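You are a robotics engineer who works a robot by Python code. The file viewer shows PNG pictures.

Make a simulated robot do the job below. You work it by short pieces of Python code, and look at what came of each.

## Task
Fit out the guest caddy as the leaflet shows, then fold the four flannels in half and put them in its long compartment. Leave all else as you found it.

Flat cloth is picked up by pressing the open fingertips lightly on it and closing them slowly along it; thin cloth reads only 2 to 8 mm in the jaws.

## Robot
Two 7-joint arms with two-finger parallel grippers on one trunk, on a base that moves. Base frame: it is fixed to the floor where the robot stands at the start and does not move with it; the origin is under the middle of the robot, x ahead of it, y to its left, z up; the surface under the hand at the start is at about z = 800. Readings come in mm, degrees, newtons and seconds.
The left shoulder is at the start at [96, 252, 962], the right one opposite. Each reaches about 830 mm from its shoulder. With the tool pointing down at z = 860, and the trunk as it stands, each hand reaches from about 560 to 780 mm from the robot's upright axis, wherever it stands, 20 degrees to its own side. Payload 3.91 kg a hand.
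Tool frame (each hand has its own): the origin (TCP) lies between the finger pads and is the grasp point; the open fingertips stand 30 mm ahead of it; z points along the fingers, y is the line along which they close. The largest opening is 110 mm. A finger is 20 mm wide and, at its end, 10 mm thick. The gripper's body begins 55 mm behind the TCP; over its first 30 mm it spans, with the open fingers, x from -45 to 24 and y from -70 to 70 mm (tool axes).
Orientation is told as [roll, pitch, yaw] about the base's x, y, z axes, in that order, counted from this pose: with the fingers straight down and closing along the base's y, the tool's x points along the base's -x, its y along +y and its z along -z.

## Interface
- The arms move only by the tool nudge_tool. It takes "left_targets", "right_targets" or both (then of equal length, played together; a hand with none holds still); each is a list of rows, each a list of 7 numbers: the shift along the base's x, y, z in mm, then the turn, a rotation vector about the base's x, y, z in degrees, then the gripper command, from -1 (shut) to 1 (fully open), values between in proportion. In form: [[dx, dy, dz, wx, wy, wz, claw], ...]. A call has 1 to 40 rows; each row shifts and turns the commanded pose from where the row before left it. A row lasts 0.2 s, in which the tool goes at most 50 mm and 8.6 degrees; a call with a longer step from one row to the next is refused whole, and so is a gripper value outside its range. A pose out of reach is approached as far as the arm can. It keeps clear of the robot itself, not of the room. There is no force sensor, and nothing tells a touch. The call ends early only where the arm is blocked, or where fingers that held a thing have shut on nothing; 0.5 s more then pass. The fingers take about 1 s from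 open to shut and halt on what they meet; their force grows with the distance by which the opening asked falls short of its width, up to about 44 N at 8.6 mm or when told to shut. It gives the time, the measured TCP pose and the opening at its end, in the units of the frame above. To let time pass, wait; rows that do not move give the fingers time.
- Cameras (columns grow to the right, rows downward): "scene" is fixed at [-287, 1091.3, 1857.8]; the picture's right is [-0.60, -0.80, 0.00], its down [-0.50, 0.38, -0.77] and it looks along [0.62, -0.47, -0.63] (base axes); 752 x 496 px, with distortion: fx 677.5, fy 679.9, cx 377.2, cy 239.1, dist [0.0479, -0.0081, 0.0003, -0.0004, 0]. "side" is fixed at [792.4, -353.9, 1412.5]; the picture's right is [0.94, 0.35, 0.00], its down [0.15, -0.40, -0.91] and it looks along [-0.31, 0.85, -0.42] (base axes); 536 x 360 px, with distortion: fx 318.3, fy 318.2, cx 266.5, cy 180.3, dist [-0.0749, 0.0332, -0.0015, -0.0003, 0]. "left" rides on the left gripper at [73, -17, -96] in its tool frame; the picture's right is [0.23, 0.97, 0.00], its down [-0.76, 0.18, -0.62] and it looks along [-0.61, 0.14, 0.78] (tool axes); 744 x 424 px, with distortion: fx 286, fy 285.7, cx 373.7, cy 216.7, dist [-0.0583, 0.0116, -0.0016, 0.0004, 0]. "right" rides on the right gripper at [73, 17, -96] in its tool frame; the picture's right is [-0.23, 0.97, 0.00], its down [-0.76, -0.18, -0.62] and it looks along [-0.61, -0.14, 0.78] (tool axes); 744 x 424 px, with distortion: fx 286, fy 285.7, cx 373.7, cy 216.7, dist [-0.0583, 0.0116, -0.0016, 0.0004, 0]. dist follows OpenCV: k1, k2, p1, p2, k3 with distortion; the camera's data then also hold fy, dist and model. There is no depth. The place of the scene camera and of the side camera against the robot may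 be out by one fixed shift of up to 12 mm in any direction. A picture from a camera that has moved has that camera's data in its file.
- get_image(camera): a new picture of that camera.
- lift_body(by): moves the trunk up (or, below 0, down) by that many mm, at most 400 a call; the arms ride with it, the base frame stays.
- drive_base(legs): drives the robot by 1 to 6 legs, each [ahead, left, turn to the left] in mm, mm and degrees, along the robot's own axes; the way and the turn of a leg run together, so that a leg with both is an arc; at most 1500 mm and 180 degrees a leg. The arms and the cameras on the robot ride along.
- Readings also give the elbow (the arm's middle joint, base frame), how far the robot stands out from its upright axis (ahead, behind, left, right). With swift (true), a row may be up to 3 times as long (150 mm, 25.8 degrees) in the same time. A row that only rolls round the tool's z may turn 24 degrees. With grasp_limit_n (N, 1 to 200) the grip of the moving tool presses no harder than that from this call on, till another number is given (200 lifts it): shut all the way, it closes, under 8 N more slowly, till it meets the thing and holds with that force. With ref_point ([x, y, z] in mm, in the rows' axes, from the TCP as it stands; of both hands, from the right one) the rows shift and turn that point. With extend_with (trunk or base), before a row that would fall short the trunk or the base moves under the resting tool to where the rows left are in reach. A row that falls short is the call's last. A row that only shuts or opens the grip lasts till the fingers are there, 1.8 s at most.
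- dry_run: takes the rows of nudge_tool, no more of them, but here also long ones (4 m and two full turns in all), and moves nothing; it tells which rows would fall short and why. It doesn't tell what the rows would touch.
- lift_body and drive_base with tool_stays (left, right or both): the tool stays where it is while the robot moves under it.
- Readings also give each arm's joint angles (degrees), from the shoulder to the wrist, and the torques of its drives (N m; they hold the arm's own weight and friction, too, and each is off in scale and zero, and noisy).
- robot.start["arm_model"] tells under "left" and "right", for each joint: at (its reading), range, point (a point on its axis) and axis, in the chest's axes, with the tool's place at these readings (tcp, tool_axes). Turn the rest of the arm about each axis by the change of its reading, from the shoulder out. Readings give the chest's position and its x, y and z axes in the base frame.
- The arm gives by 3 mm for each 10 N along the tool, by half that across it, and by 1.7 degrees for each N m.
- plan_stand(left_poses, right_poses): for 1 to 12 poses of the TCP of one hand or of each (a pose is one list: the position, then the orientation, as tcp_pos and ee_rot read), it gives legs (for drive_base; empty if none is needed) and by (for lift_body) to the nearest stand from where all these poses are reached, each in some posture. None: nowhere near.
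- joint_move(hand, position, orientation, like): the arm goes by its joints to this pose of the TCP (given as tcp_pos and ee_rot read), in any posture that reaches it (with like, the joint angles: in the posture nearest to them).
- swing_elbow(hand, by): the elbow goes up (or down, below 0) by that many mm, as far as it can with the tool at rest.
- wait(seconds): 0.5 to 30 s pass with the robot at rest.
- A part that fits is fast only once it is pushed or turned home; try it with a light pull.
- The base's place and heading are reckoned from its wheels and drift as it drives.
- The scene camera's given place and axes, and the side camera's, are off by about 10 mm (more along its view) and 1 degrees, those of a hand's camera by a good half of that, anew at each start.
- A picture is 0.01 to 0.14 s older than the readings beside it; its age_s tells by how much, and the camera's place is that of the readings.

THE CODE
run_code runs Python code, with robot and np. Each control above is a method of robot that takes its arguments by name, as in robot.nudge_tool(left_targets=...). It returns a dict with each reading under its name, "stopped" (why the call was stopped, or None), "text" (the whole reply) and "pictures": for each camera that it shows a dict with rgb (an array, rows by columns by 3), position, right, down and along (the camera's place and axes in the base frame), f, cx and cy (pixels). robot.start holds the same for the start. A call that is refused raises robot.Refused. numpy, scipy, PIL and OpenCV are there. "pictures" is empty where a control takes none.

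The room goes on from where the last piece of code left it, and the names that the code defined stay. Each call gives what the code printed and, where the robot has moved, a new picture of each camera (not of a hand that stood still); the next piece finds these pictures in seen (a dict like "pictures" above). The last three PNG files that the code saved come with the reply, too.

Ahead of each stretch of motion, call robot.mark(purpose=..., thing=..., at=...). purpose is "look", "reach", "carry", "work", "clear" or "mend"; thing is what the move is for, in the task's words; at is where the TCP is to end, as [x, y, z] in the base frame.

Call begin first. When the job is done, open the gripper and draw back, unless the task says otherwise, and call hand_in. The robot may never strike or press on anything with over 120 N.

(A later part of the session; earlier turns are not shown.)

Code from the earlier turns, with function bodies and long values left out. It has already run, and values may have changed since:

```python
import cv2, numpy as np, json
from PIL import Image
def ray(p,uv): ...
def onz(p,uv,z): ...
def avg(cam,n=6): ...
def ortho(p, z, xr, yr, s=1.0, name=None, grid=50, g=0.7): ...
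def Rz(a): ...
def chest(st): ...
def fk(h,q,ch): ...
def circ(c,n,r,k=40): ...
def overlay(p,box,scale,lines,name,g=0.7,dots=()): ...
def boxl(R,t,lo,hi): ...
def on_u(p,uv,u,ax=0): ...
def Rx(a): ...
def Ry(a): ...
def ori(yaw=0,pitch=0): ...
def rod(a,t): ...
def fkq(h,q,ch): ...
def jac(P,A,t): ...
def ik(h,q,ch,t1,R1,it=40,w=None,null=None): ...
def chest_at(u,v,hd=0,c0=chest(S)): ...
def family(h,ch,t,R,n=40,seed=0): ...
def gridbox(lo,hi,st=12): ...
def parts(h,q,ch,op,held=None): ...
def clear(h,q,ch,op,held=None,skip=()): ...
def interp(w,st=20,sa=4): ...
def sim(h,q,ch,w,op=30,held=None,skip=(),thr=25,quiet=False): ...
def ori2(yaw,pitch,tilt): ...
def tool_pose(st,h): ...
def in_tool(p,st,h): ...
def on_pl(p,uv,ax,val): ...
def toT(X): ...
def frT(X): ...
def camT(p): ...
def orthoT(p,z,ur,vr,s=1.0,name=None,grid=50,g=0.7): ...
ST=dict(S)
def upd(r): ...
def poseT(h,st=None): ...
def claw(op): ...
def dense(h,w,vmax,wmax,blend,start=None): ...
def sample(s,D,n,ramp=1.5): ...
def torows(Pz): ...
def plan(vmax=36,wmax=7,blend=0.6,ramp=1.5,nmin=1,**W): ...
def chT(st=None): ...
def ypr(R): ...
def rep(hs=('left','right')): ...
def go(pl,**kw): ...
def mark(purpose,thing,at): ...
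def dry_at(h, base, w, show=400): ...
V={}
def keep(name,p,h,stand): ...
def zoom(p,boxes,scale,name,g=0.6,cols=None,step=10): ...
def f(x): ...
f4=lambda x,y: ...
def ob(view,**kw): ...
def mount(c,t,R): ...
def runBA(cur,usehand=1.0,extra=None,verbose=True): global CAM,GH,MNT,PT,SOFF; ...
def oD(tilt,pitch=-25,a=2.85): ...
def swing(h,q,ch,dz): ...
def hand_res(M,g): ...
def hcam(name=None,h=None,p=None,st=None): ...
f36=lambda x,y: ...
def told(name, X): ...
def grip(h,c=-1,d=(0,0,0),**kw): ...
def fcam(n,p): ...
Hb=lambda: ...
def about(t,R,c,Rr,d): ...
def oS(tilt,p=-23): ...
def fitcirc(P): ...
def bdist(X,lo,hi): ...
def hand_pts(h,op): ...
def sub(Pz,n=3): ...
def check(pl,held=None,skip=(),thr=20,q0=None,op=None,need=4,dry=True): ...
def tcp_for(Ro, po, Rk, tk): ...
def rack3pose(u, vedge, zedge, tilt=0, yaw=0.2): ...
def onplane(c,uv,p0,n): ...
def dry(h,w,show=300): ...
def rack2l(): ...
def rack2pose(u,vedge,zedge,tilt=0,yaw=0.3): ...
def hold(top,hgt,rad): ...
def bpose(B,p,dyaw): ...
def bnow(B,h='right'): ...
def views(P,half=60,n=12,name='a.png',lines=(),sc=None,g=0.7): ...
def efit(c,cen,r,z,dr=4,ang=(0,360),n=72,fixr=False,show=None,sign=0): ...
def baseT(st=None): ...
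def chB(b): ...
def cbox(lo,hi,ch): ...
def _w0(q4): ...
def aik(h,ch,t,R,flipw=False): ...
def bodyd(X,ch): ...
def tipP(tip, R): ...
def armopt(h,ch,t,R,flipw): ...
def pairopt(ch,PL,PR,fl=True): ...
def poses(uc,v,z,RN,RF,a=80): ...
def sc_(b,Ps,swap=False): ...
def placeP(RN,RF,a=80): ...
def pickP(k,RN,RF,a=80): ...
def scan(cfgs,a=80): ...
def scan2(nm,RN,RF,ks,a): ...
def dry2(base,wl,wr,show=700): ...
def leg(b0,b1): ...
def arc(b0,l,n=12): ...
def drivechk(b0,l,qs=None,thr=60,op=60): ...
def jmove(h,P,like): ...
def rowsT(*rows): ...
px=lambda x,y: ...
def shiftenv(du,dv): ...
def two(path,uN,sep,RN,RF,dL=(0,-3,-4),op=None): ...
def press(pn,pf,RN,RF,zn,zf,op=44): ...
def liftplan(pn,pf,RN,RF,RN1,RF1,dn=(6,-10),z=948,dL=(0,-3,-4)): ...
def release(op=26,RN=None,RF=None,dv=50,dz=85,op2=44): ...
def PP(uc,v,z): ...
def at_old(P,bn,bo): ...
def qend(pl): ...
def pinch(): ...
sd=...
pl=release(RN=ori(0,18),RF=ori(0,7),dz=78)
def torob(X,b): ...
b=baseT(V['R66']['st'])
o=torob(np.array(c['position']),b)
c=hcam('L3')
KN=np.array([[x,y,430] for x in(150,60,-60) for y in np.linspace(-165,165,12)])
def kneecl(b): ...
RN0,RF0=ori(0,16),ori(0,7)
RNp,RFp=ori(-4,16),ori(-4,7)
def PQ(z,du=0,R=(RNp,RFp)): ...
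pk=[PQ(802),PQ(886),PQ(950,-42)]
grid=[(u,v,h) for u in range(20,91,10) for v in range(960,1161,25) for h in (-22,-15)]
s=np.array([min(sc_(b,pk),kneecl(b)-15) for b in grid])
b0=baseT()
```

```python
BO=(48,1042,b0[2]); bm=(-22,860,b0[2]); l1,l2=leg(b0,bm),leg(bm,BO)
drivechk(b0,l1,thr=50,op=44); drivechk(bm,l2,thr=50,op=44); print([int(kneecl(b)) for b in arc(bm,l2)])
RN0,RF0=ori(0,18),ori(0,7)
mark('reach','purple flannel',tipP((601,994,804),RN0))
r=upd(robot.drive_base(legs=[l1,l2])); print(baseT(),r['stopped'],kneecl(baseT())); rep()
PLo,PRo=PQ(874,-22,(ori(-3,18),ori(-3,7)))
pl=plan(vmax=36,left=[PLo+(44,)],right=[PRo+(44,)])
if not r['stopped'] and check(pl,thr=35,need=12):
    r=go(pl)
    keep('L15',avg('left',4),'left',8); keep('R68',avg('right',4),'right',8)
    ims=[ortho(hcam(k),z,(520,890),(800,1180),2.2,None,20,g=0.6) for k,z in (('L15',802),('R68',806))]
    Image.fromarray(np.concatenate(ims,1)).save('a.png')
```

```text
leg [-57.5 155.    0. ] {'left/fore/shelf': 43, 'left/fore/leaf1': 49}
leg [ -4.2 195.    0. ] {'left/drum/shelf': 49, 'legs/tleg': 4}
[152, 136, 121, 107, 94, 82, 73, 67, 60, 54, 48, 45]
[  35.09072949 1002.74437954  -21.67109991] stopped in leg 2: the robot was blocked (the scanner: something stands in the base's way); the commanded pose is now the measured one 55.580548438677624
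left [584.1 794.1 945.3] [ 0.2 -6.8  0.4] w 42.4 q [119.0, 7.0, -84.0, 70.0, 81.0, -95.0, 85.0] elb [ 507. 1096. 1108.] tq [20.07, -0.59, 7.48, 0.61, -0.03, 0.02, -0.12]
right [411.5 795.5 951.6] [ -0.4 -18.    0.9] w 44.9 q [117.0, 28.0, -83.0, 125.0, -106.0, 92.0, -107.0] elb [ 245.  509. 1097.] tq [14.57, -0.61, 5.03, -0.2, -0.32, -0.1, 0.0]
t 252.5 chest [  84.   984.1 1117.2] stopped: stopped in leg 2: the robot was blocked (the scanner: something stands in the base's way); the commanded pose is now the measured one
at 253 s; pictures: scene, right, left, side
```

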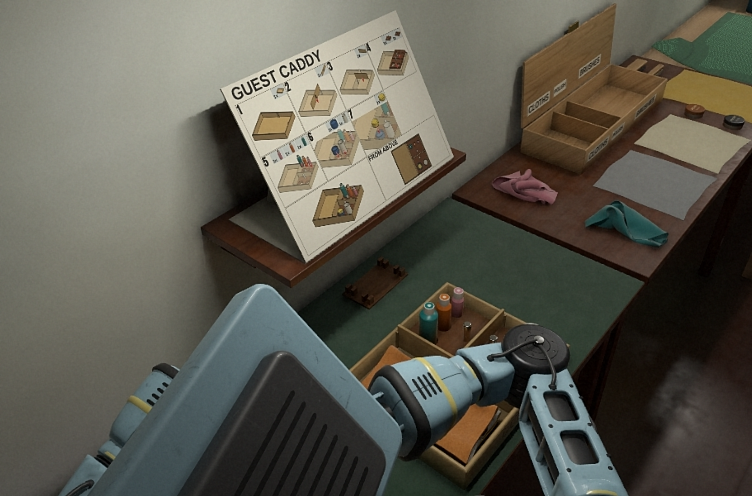

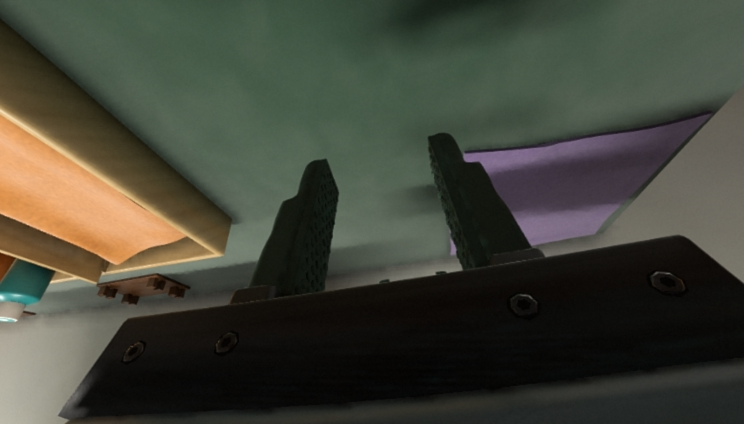

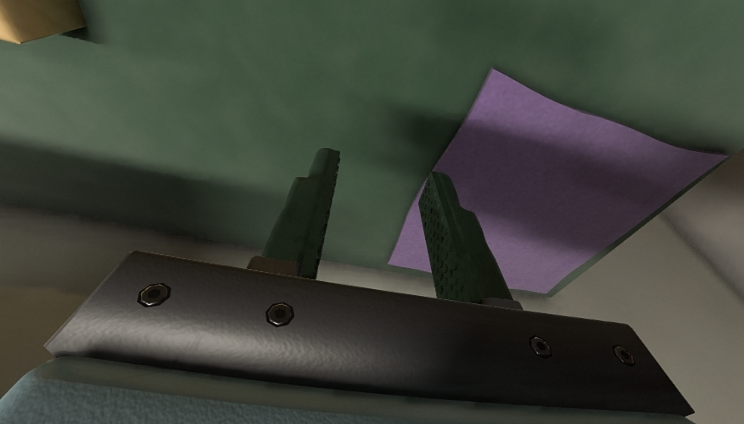

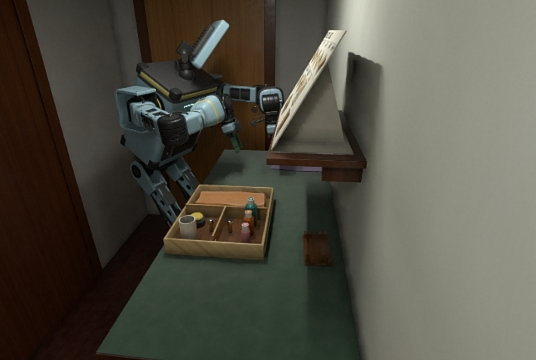

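```python
print(r['text'][-700:])
keep('L15',avg('left',4),'left',8); keep('R68',avg('right',4),'right',8)
ims=[ortho(hcam(k),z,(520,890),(800,1180),2.2,None,20,g=0.6) for k,z in (('L15',802),('R68',806))]
Image.fromarray(np.concatenate(ims,1)).save('a.png')
b=baseT()
for pn_,pf_,un in ((22,7,600),(25,9,598),(28,10,596),(30,12,596)):
    Rr=(ori(-4,pn_),ori(-4,pf_))
    P=[((tipP((768+du,982,z),Rr[1]),Rr[1]),(tipP((un+du,993,z),Rr[0]),Rr[0])) for z,du in((874,-20),(801,0),(886,0),(950,-42))]
    print(pn_,pf_,dry2(b,[p[0] for p in P],[p[1] for p in P],200))
    for i,h in enumerate(('left','right')): print(sim(h,np.array(ST[h+'_joint angles'],float),chT(),[p[i] for p in P[:2]],quiet=True).round())
```

```text
2, -0.12]
left_elbow: [217.1, 1188.0, 1108.0]
right_tcp_pos: [199.7, 873.1, 951.6]
right_ee_rot: [-0.4, -18.0, 15.4]
right_width: 44.9
right_joint angles: [116.7, 28.0, -82.6, 124.7, -105.8, 91.5, -107.1]
right_joint torques: [14.57, -0.61, 5.03, -0.2, -0.32, -0.1, 0.0]
right_elbow: [109.9, 554.0, 1097.0]
trunk travel left (down, up): [-372.0, 143.0]
robot x, y, heading: [-216.6, 979.7, -7.2]
stands out: [630.0, 300.0, 330.0, 440.0]
chest position: [-164.6, 973.9, 1117.2]
chest axes: [[0.8658, -0.1101, -0.4882], [0.1262, 0.992, 0.0], [0.4843, -0.0616, 0.8727]]
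stopped in leg 2: the robot was blocked (the scanner: something stands in the base's way); the commanded pose is now the measured one
22 7 right hand would fall short: row 3 (row 3: the arm would meet the robot's body; short by 40.0 mm and 0.0 degrees; the last pose is in reach with the trunk moved by 100.0 mm; with extend_with the robot
[109.  24. -86.  53.  78. -79.  47.]
[ 107.  -18.  -94.   62. -120.   75. -113.]
25 9 every row is in reach
[109.  26. -87.  56.  76. -78.  49.]
[ 107.  -16.  -95.   66. -123.   75. -110.]
28 10 every row is in reach
[109.  27. -87.  58.  76. -78.  51.]
[ 107.  -15.  -96.   70. -127.   74. -106.]
30 12 every row is in reach
[109.  28. -88.  61.  74. -76.  53.]
[ 107.  -15.  -96.   71. -129.   74. -104.]
at 253 s; pictures: scene, side, a.png
```

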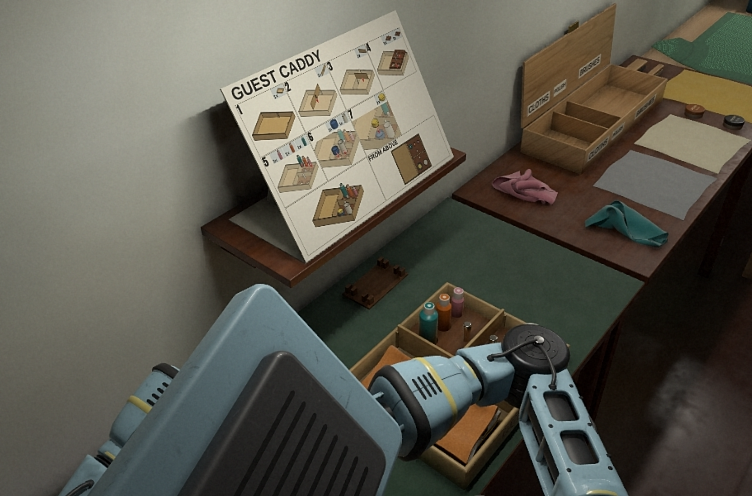

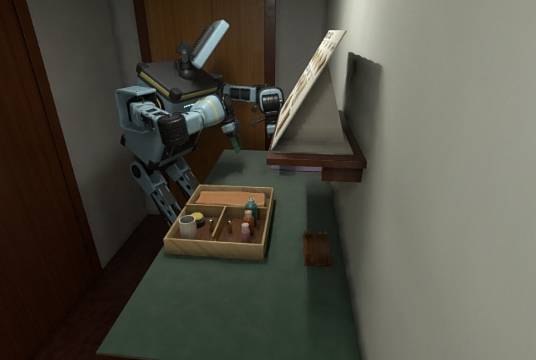

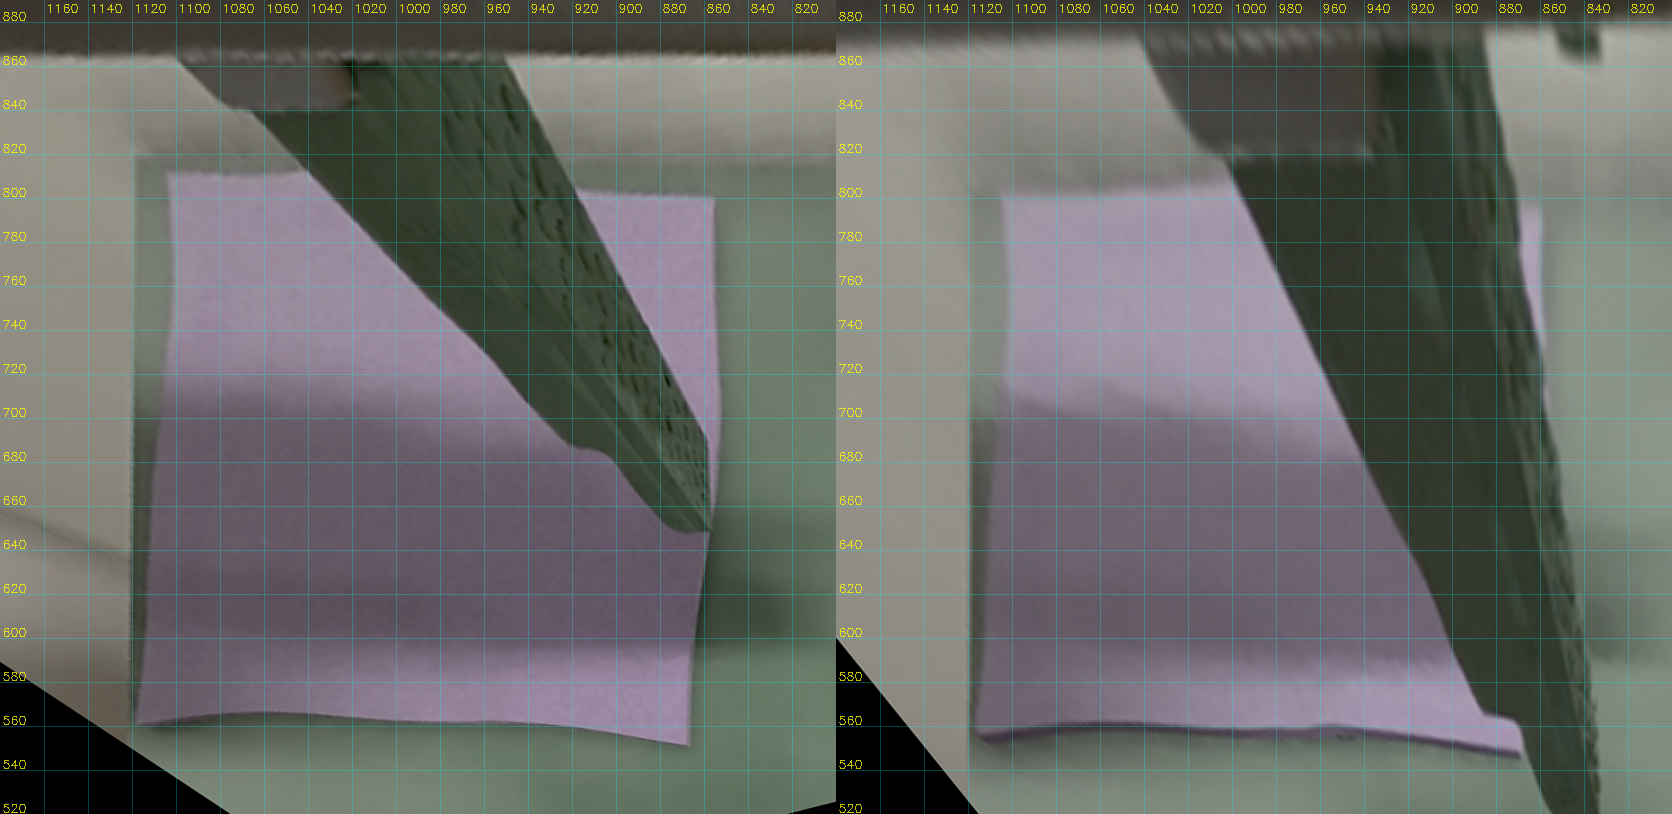

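```python
RN,RF=ori(-4,26),ori(-4,8); RN0,RF0=ori(0,26),ori(0,8)
pl=plan(vmax=36,left=[(tipP((752,980,872),RF),RF,44)],right=[(tipP((586,991,874),RN),RN,44)])
if check(pl,thr=35,need=12):
    mark('reach','purple flannel',tipP((601,991,804),RN)); r=go(pl)
    keep('L16',avg('left',4),'left',8); keep('R69',avg('right',4),'right',8)
    ims=[ortho(hcam(k),z,(520,890),(800,1180),2.2,None,20,g=0.6) for k,z in (('L16',802),('R69',806))]
    Image.fromarray(np.concatenate(ims,1)).save('a.png')
```

```text
left 9 rows; q [115.  29. -85.  64.  79. -86.  53.] err0 elbz [1107, 1100, 1093, 1088, 1088] {}
right 9 rows; q [ 114.  -14.  -90.   74. -120.   82. -108.] err0 elbz [1097, 1090, 1083, 1078, 1078] {}
dry: every row is in reach | clear
left miss [-0.1  0.4  0.1] 0.41
right miss [-0.5 -0.1 -0.2] 0.34
left [747.8 980.6 903.2] [-0.2 -7.8 -3.7] w 42.4 q [114.0, 28.0, -84.0, 63.0, 79.0, -87.0, 53.0] elb [ 527. 1221. 1086.] tq [20.47, -0.03, 7.01, 1.2, -0.16, 0.1, -0.04]
right [572.4 991.8 905.1] [  0.1 -25.7  -4.2] w 44.9 q [114.0, -14.0, -90.0, 74.0, -120.0, 82.0, -108.0] elb [ 339.  728. 1078.] tq [16.58, -1.54, 4.96, 1.13, -0.57, -0.25, 0.06]
t 254.8 chest [  83.8  984.2 1117.5] stopped: None
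at 255 s; pictures: scene, right, left, side, a.png
```

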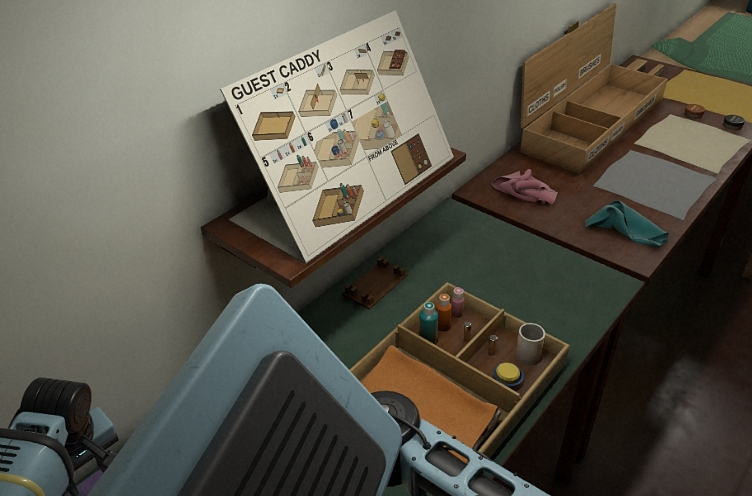

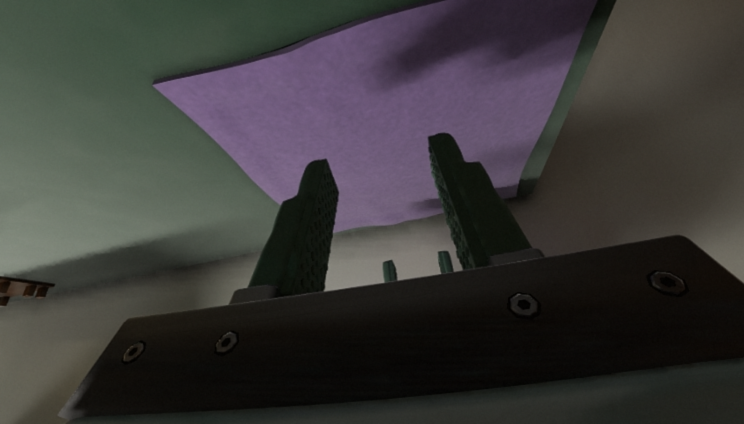

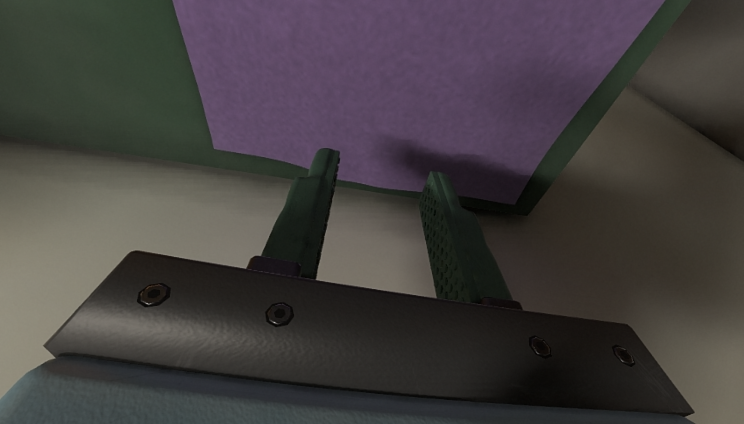

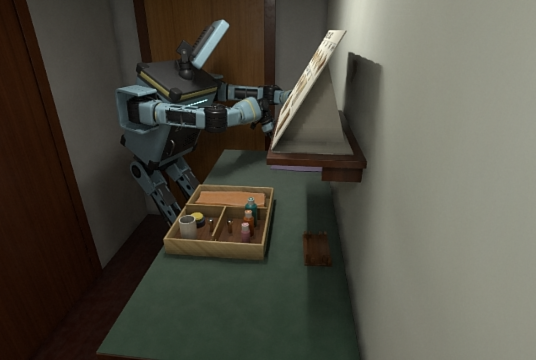

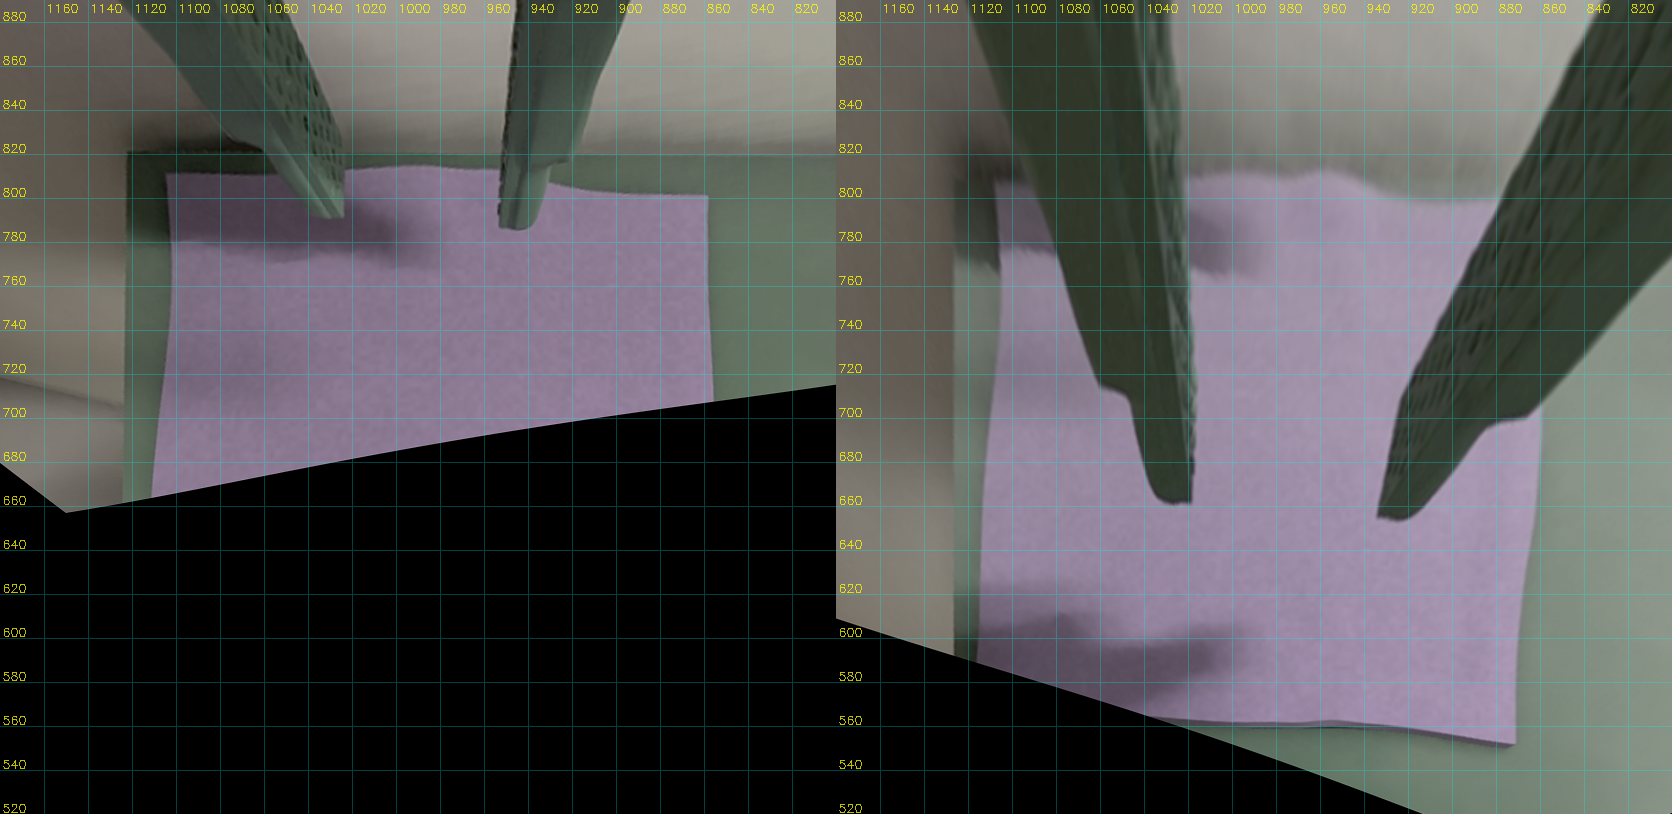

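```python
pn,pf=(602,993.5),(769,980.5)
pl=press(pn,pf,RN,RF,802.2,799.4)
ok=check(pl,skip=(('finger','table'),),thr=40,need=12)
print(dry2(baseT(),[(tipP((*pf,z),RF),RF) for z in (799,882)]+[(tipP((730,978,947),RF0),RF0)],[(tipP((*pn,z),RN),RN) for z in (802,886)]+[(tipP((562,980,950),RN0),RN0)],200))
if ok:
    r=go(pl); ms=[poseT(h)[0][2]-pl[h][-1][0][2] for h in ('left','right')]; print(ms)
    if min(ms)>1.3 and max(ms)<6 and not r['stopped']:
        mark('work','purple flannel',poseT('right')[0]); pinch()
```

```text
left 8 rows; q [109.  25. -86.  54.  76. -79.  48.] err0 elbz [1085, 1072, 1056, 1052] {'body/wall': (20, 7.3), 'drum/wall': (35, 8.0)}
right 8 rows; q [ 107.  -17.  -95.   66. -124.   74. -110.] err0 elbz [1078, 1063, 1046, 1041] {}
dry: every row is in reach | clear
every row is in reach
left miss [ 0.1 -0.8  1.7] 0.5
right miss [ 0.6 -0.4  2.2] 0.62
left [765.  980.  832.2] [ 0.2 -8.3 -4.4] w 42.4 q [109.0, 25.0, -86.0, 54.0, 77.0, -79.0, 48.0] elb [ 523. 1201. 1055.] tq [19.2, -0.39, 5.36, 1.18, 0.21, 0.02, -0.11]
right [589.5 994.  835.7] [  0.  -26.6  -4.2] w 43.9 q [108.0, -16.0, -95.0, 66.0, -124.0, 74.0, -109.0] elb [ 335.  746. 1044.] tq [13.96, -3.98, 3.48, 1.64, 0.24, -0.01, 0.04]
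t 257.0 chest [  83.2  983.7 1117.5] stopped: None
[np.float64(1.7002269281521194), np.float64(2.1524671431341176)]
left [764.1 979.6 832. ] [ 0.2 -8.  -4.4] w 4.5 q [109.0, 24.0, -86.0, 54.0, 77.0, -79.0, 48.0] elb [ 524. 1199. 1054.] tq [18.82, 0.03, 5.21, 0.91, 0.18, -0.06, -0.11]
right [589.4 994.8 835.9] [  0.2 -26.6  -4. ] w 4.9 q [108.0, -16.0, -95.0, 66.0, -124.0, 74.0, -109.0] elb [ 335.  745. 1044.] tq [14.07, -3.18, 3.52, 0.75, -0.01, 0.04, 0.03]
t 264.2 chest [  83.2  983.7 1117.5] stopped: None
at 264 s; pictures: scene, right, left, side
```

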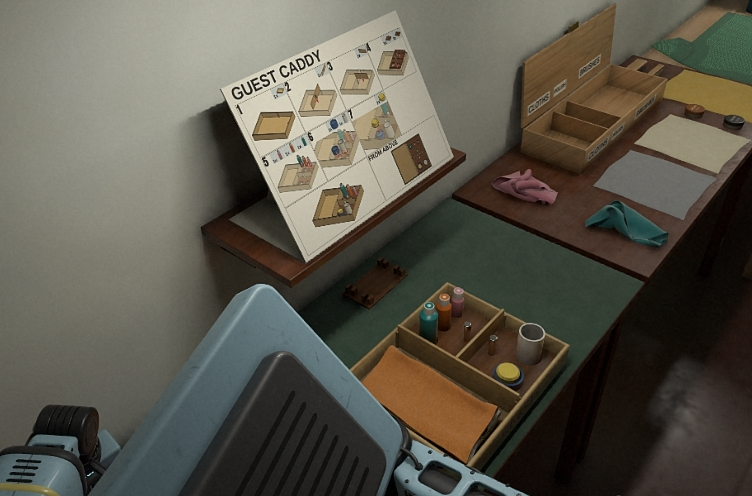

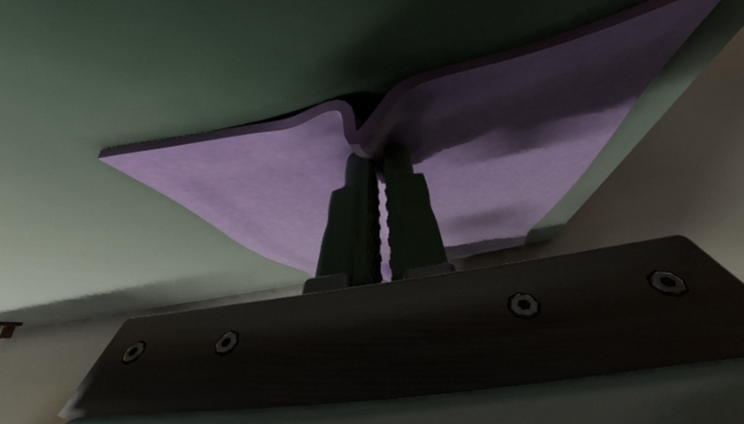

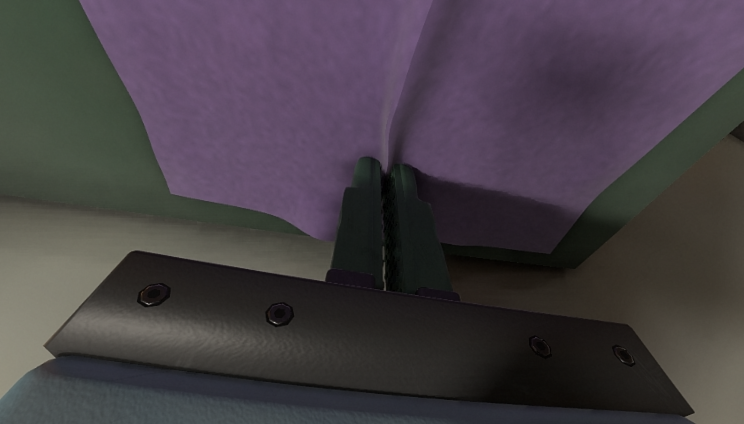

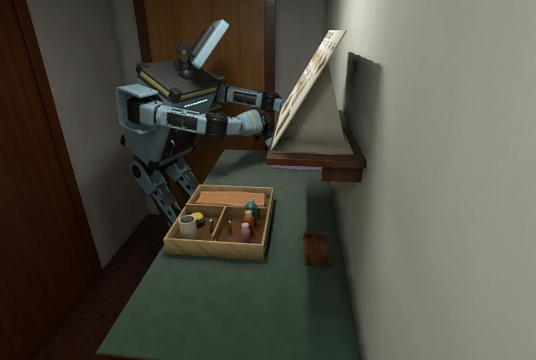

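```python
dL=np.array([0,-2.5,-3]); sep=np.linalg.norm(np.array(pf)-dL[:2]-pn)+0.5; print(sep)
nn=[(570,992,946),(465,1002,962)]
wl=[(tipP((*pf,883),RF),RF)]+[(tipP(np.array(n)+[sep,0,0]+dL,RF0),RF0) for n in nn]; wr=[(tipP((*pn,886),RN),RN)]+[(tipP(n,RN0),RN0) for n in nn]
pl=plan(vmax=19,left=wl,right=wr)
ok=check(pl,skip=(('finger','table'),),thr=40,need=12)
b0=baseT(); b1=(-22,697,-22); l=leg(b0,b1); drivechk(b0,l,qend(pl),thr=60,op=6)
if ok:
    mark('work','purple flannel',pl['right'][-1][0]); r=go(pl)
    if min(ST['left_width'],ST['right_width'])>2.5 and not r['stopped']:
        b0=baseT(); l=leg(b0,b1)
        mark('carry','purple flannel',tipP((360,431,846),RN0))
        r=upd(robot.drive_base(legs=[l])); print(baseT(),r['stopped']); rep()
        keep('L17',avg('left',2),'left',9); keep('R70',avg('right',2),'right',9)
        ims=[ortho(hcam(k),z,(270,610),(340,600),2.2,None,20,g=0.7) for k,z in (('L17',852),('R70',855),('R70',870))]
        Image.fromarray(np.concatenate(ims,1)).save('a.png')
        sd=avg('side',3); zoom(sd,[(160,110,340,260)],7,'b.png',g=0.6,step=50)
```

```text
167.82976423816535
left 16 rows; q [121.  41. -81.  98.  85. -99.  78.] err0 elbz [1054, 1073, 1098, 1117, 1120, 1122, 1122] {'body/wall': (20, 4.0), 'drum/wall': (36, 4.0)}
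right 16 rows; q [ 122.   -9.  -82.  102. -112.   96.  -93.] err0 elbz [1043, 1064, 1092, 1114, 1121, 1125, 1126] {}
dry: every row is in reach | clear
leg [  60.7 -305.    -0.3] {'left/body/shelf': 33, 'left/neck/shelf': 42, 'left/drum/shelf': 45, 'legs/tleg': 13}
left miss [ 0.4  0.3 -1.4] 0.21
right miss [ 0.1 -0.6 -2.7] 0.35
left [629.1 999.8 988.7] [ 0.1 -8.1 -0.2] w 4.5 q [122.0, 41.0, -82.0, 98.0, 85.0, -98.0, 78.0] elb [ 517. 1292. 1123.] tq [17.17, 0.04, 8.32, -0.72, -0.18, 0.12, -0.15]
right [ 452.  1001.4  990.6] [ -0.3 -25.9  -0.1] w 4.7 q [121.0, -9.0, -82.0, 102.0, -113.0, 97.0, -93.0] elb [ 337.  698. 1122.] tq [13.83, -0.6, 5.5, -0.45, -0.4, -0.15, 0.02]
t 268.0 chest [  83.5  983.7 1117.3] stopped: None
[-23.78173654 694.99231579 -22.17109991] None
left [567.6 690.5 988.4] [ 0.1 -8.  -0.6] w 4.5 q [122.0, 41.0, -82.0, 98.0, 85.0, -98.0, 78.0] elb [ 457.  983. 1123.] tq [17.12, -0.15, 8.6, -0.26, -0.22, 0.13, -0.14]
right [390.5 692.9 990.6] [ -0.3 -25.9  -0.5] w 4.7 q [121.0, -9.0, -82.0, 102.0, -113.0, 96.0, -94.0] elb [ 273.  390. 1122.] tq [14.15, -0.93, 5.38, -0.48, -0.33, -0.02, 0.02]
t 271.7 chest [  21.9  678.3 1117.2] stopped: None
at 276 s; pictures: scene, right, left, side, a.png, b.png
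```

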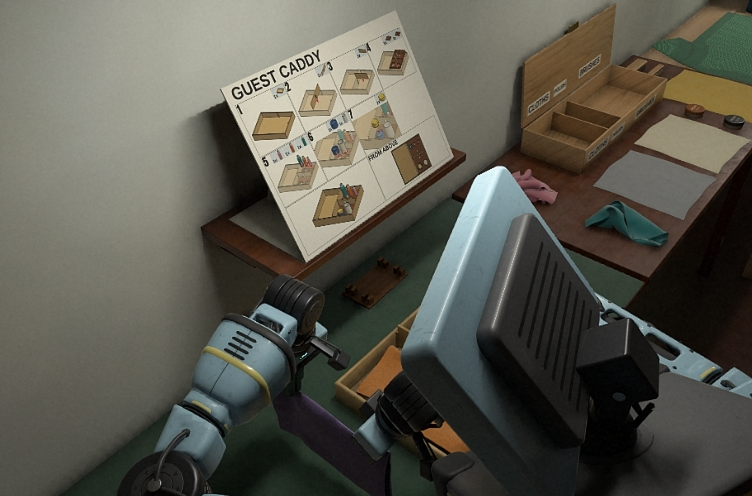

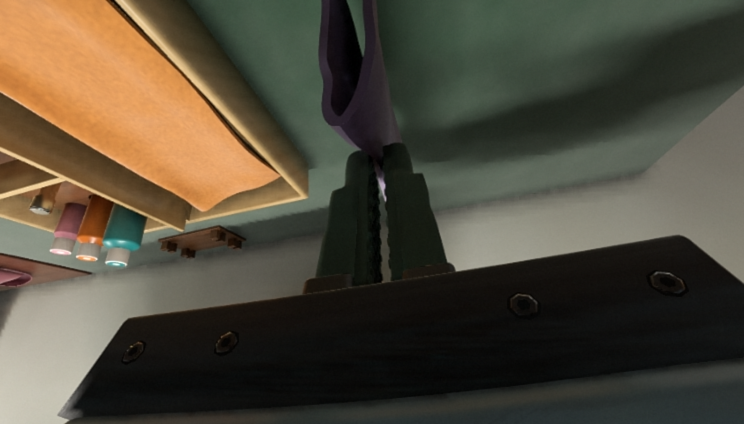

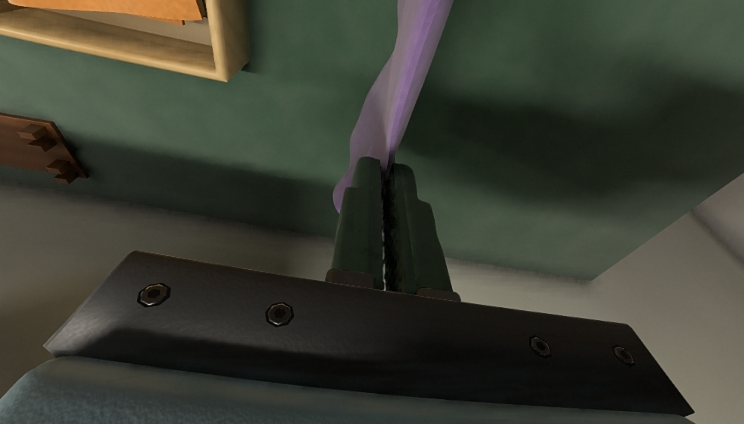

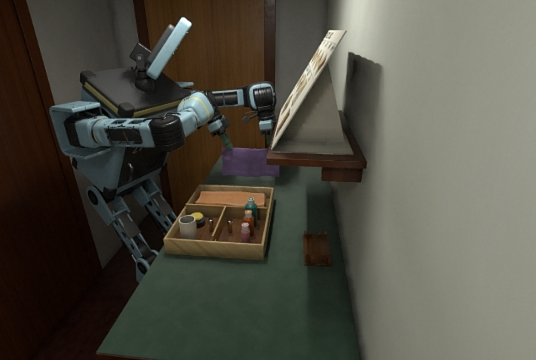

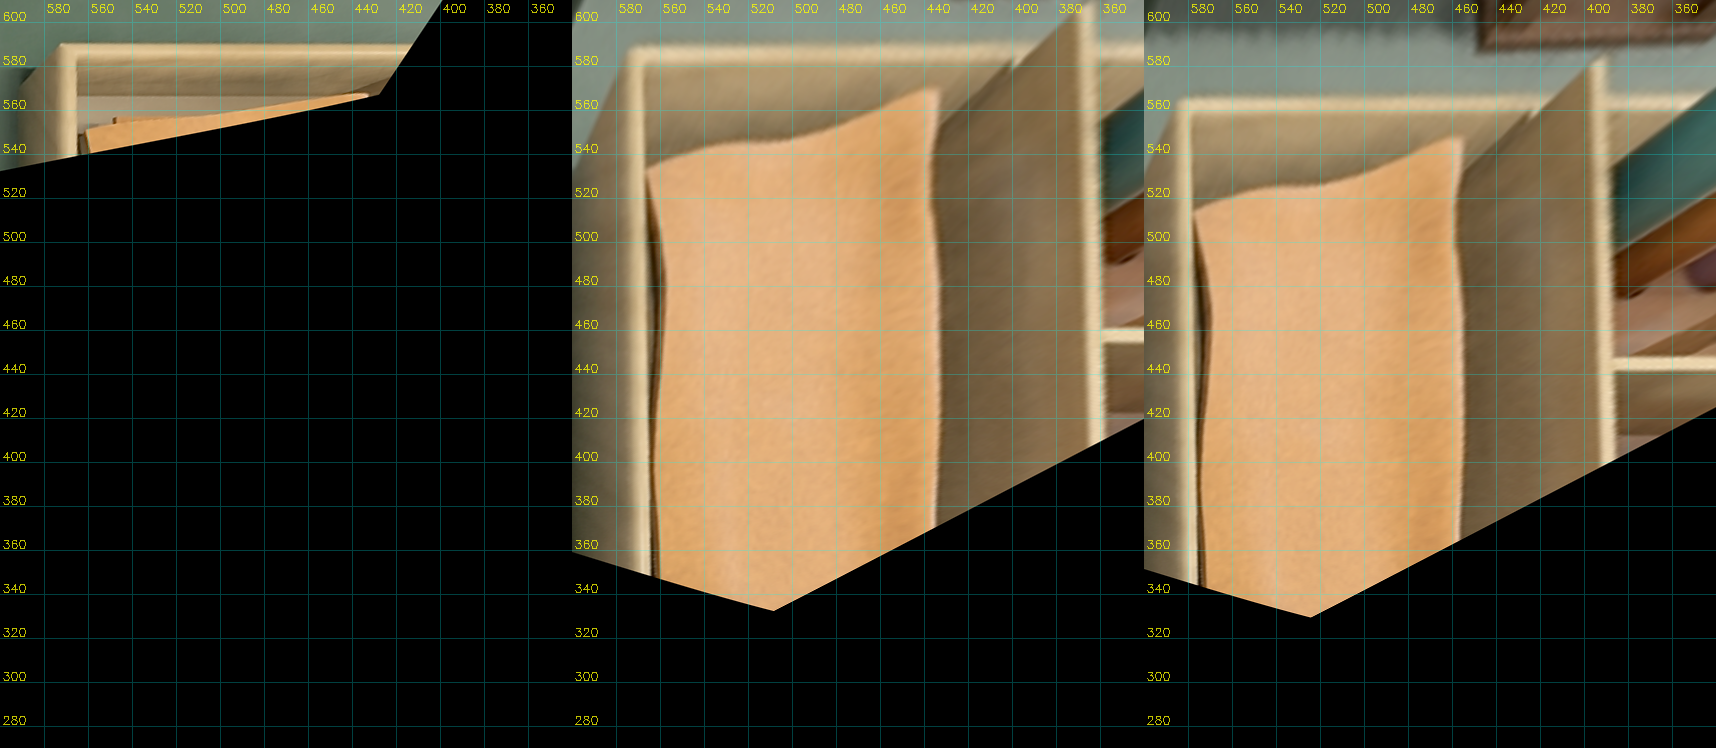

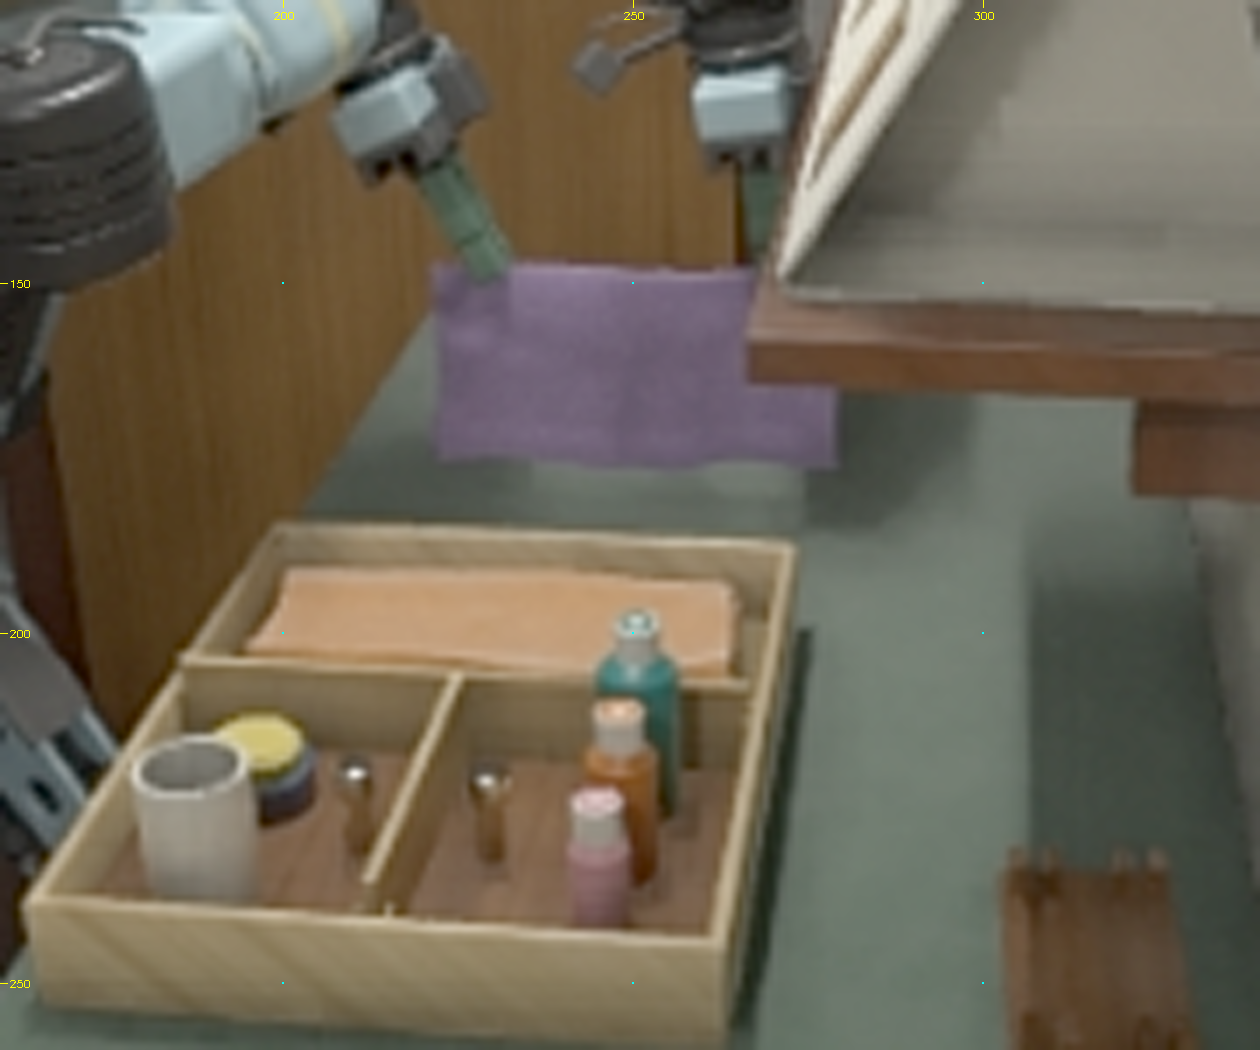

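```python
shiftenv(0,9)
wl,wr=two([(640,988,4),(563,990),(545,972),(541,952),(428,848)],360,sep,RN0,RF0,dL=(0,-2,-3))
pl=plan(vmax=17,left=wl,right=wr,blend=0.5)
if check(pl,skip=(),thr=35,need=6):
    mark('carry','purple flannel',wr[-1][0]); r=go(pl)
```

```text
left 23 rows; q [114.  -6. -89.  51.  77. -86.  80.] err0 elbz [1123, 1130, 1140, 1144, 1133, 1115, 1100, 1084, 1078] {'finger/longIn': (17, 23.0), 'body/shelf': (30, 2.0), 'body/teal': (26, 23.0), 'body/tealcap': (11, 23.0)}
right 23 rows; q [ 106.   41.  -87.  130. -126.   82. -112.] err0 elbz [1121, 1127, 1131, 1126, 1107, 1084, 1065, 1050, 1045] {'finger/longIn': (19, 23.0)}
dry: every row is in reach | clear
left miss [-1.  -0.6  0.4] 0.49
right miss [-0.5 -0.9  0.2] 0.25
left [522.7 425.4 876.5] [ 0.1 -8.4 -0.3] w 4.5 q [113.0, -6.0, -88.0, 52.0, 76.0, -87.0, 80.0] elb [ 411.  722. 1076.] tq [20.25, -0.28, 6.0, 0.65, -0.26, 0.11, -0.05]
right [346.3 427.1 879.5] [ -0.1 -26.2  -0.1] w 4.8 q [107.0, 41.0, -89.0, 130.0, -126.0, 81.0, -111.0] elb [ 115.  156. 1053.] tq [12.69, 0.4, 4.11, 1.4, -0.27, -0.03, 0.01]
t 281.3 chest [  21.2  677.8 1117.5] stopped: None
at 281 s; pictures: scene, right, left, side
```

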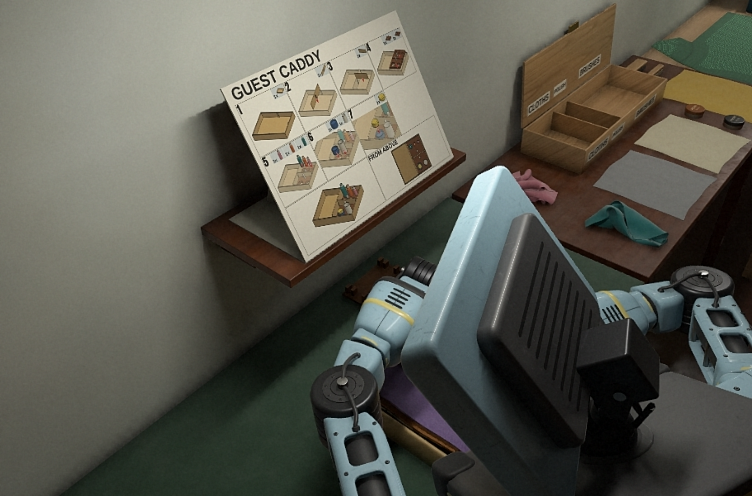

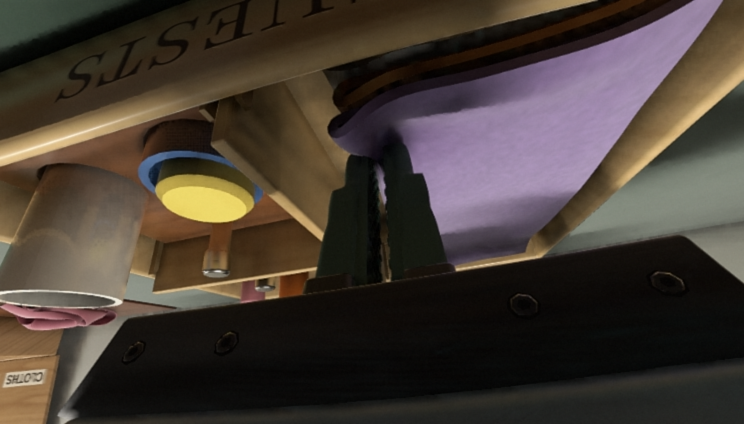

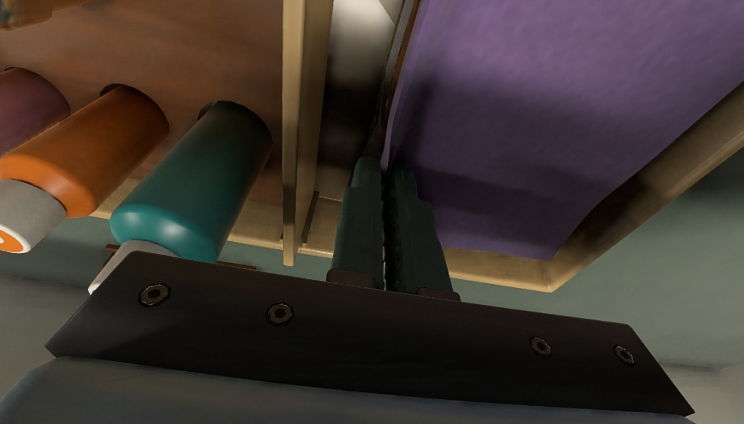

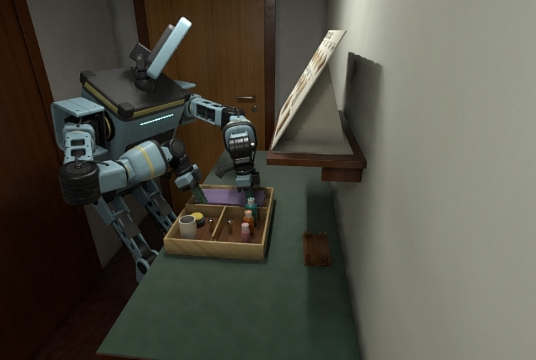

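```python
mark('clear','purple flannel',poseT('right')[0]+[0,55,85])
pl=release(op=23,RN=ori(0,14),RF=ori(0,4),dz=85,dv=55,op2=70)
if check(pl,thr=20,need=4):
    r=go(pl)
    keep('L18',avg('left',4),'left',9); keep('R71',avg('right',4),'right',9)
    ims=[ortho(hcam(k),z,(280,610),(370,600),3,None,20,g=0.7) for k,z in (('L18',843),('R71',846))]
    Image.fromarray(np.concatenate(ims,1)).save('a.png')
    sd=avg('side',8); zoom(sd,[(160,170,290,265)],11,'b.png',g=0.6,step=50)
```

```text
left [522.8 425.8 875.4] [-0.2 -8.  -0.2] w 22.5 q [113.0, -6.0, -88.0, 52.0, 76.0, -87.0, 80.0] elb [ 412.  723. 1075.] tq [19.82, -0.8, 6.09, 0.87, -0.09, -0.1, -0.08]
right [346.3 426.9 879.3] [ -0.1 -26.2  -0.2] w 22.8 q [107.0, 41.0, -89.0, 130.0, -126.0, 81.0, -111.0] elb [ 115.  156. 1053.] tq [13.67, -0.04, 4.61, 1.65, -0.28, -0.21, 0.03]
t 281.9 chest [  21.4  677.6 1117.4] stopped: None
left 7 rows; q [119.   5. -82.  66.  83. -97.  82.] err0 elbz [1074, 1093, 1111, 1113] {'finger/longIn': (5, 0.0), 'body/tealcap': (11, 0.0)}
right 7 rows; q [ 118.   27.  -81.  121.  -99.   93. -110.] err0 elbz [1052, 1075, 1104, 1108] {'finger/longIn': (6, 0.0)}
dry: every row is in reach | clear
left miss [ 1. -0.  1.] 0.33
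right miss [-0.1  0.6 -0.1] 0.33
left [525.9 480.6 962.3] [ 0.2 -4.1  0.2] w 69.8 q [120.0, 5.0, -82.0, 66.0, 83.0, -97.0, 82.0] elb [ 442.  778. 1115.] tq [20.22, -0.91, 7.01, 0.34, 0.12, -0.09, -0.14]
right [352.1 482.4 968.8] [  0.2 -13.8   0.1] w 70.3 q [118.0, 27.0, -80.0, 121.0, -99.0, 94.0, -110.0] elb [ 181.  203. 1106.] tq [15.2, -0.5, 4.94, -0.2, -0.35, -0.14, 0.04]
t 284.6 chest [  21.5  677.7 1117.2] stopped: None
at 285 s; pictures: scene, right, left, side, a.png, b.png
```

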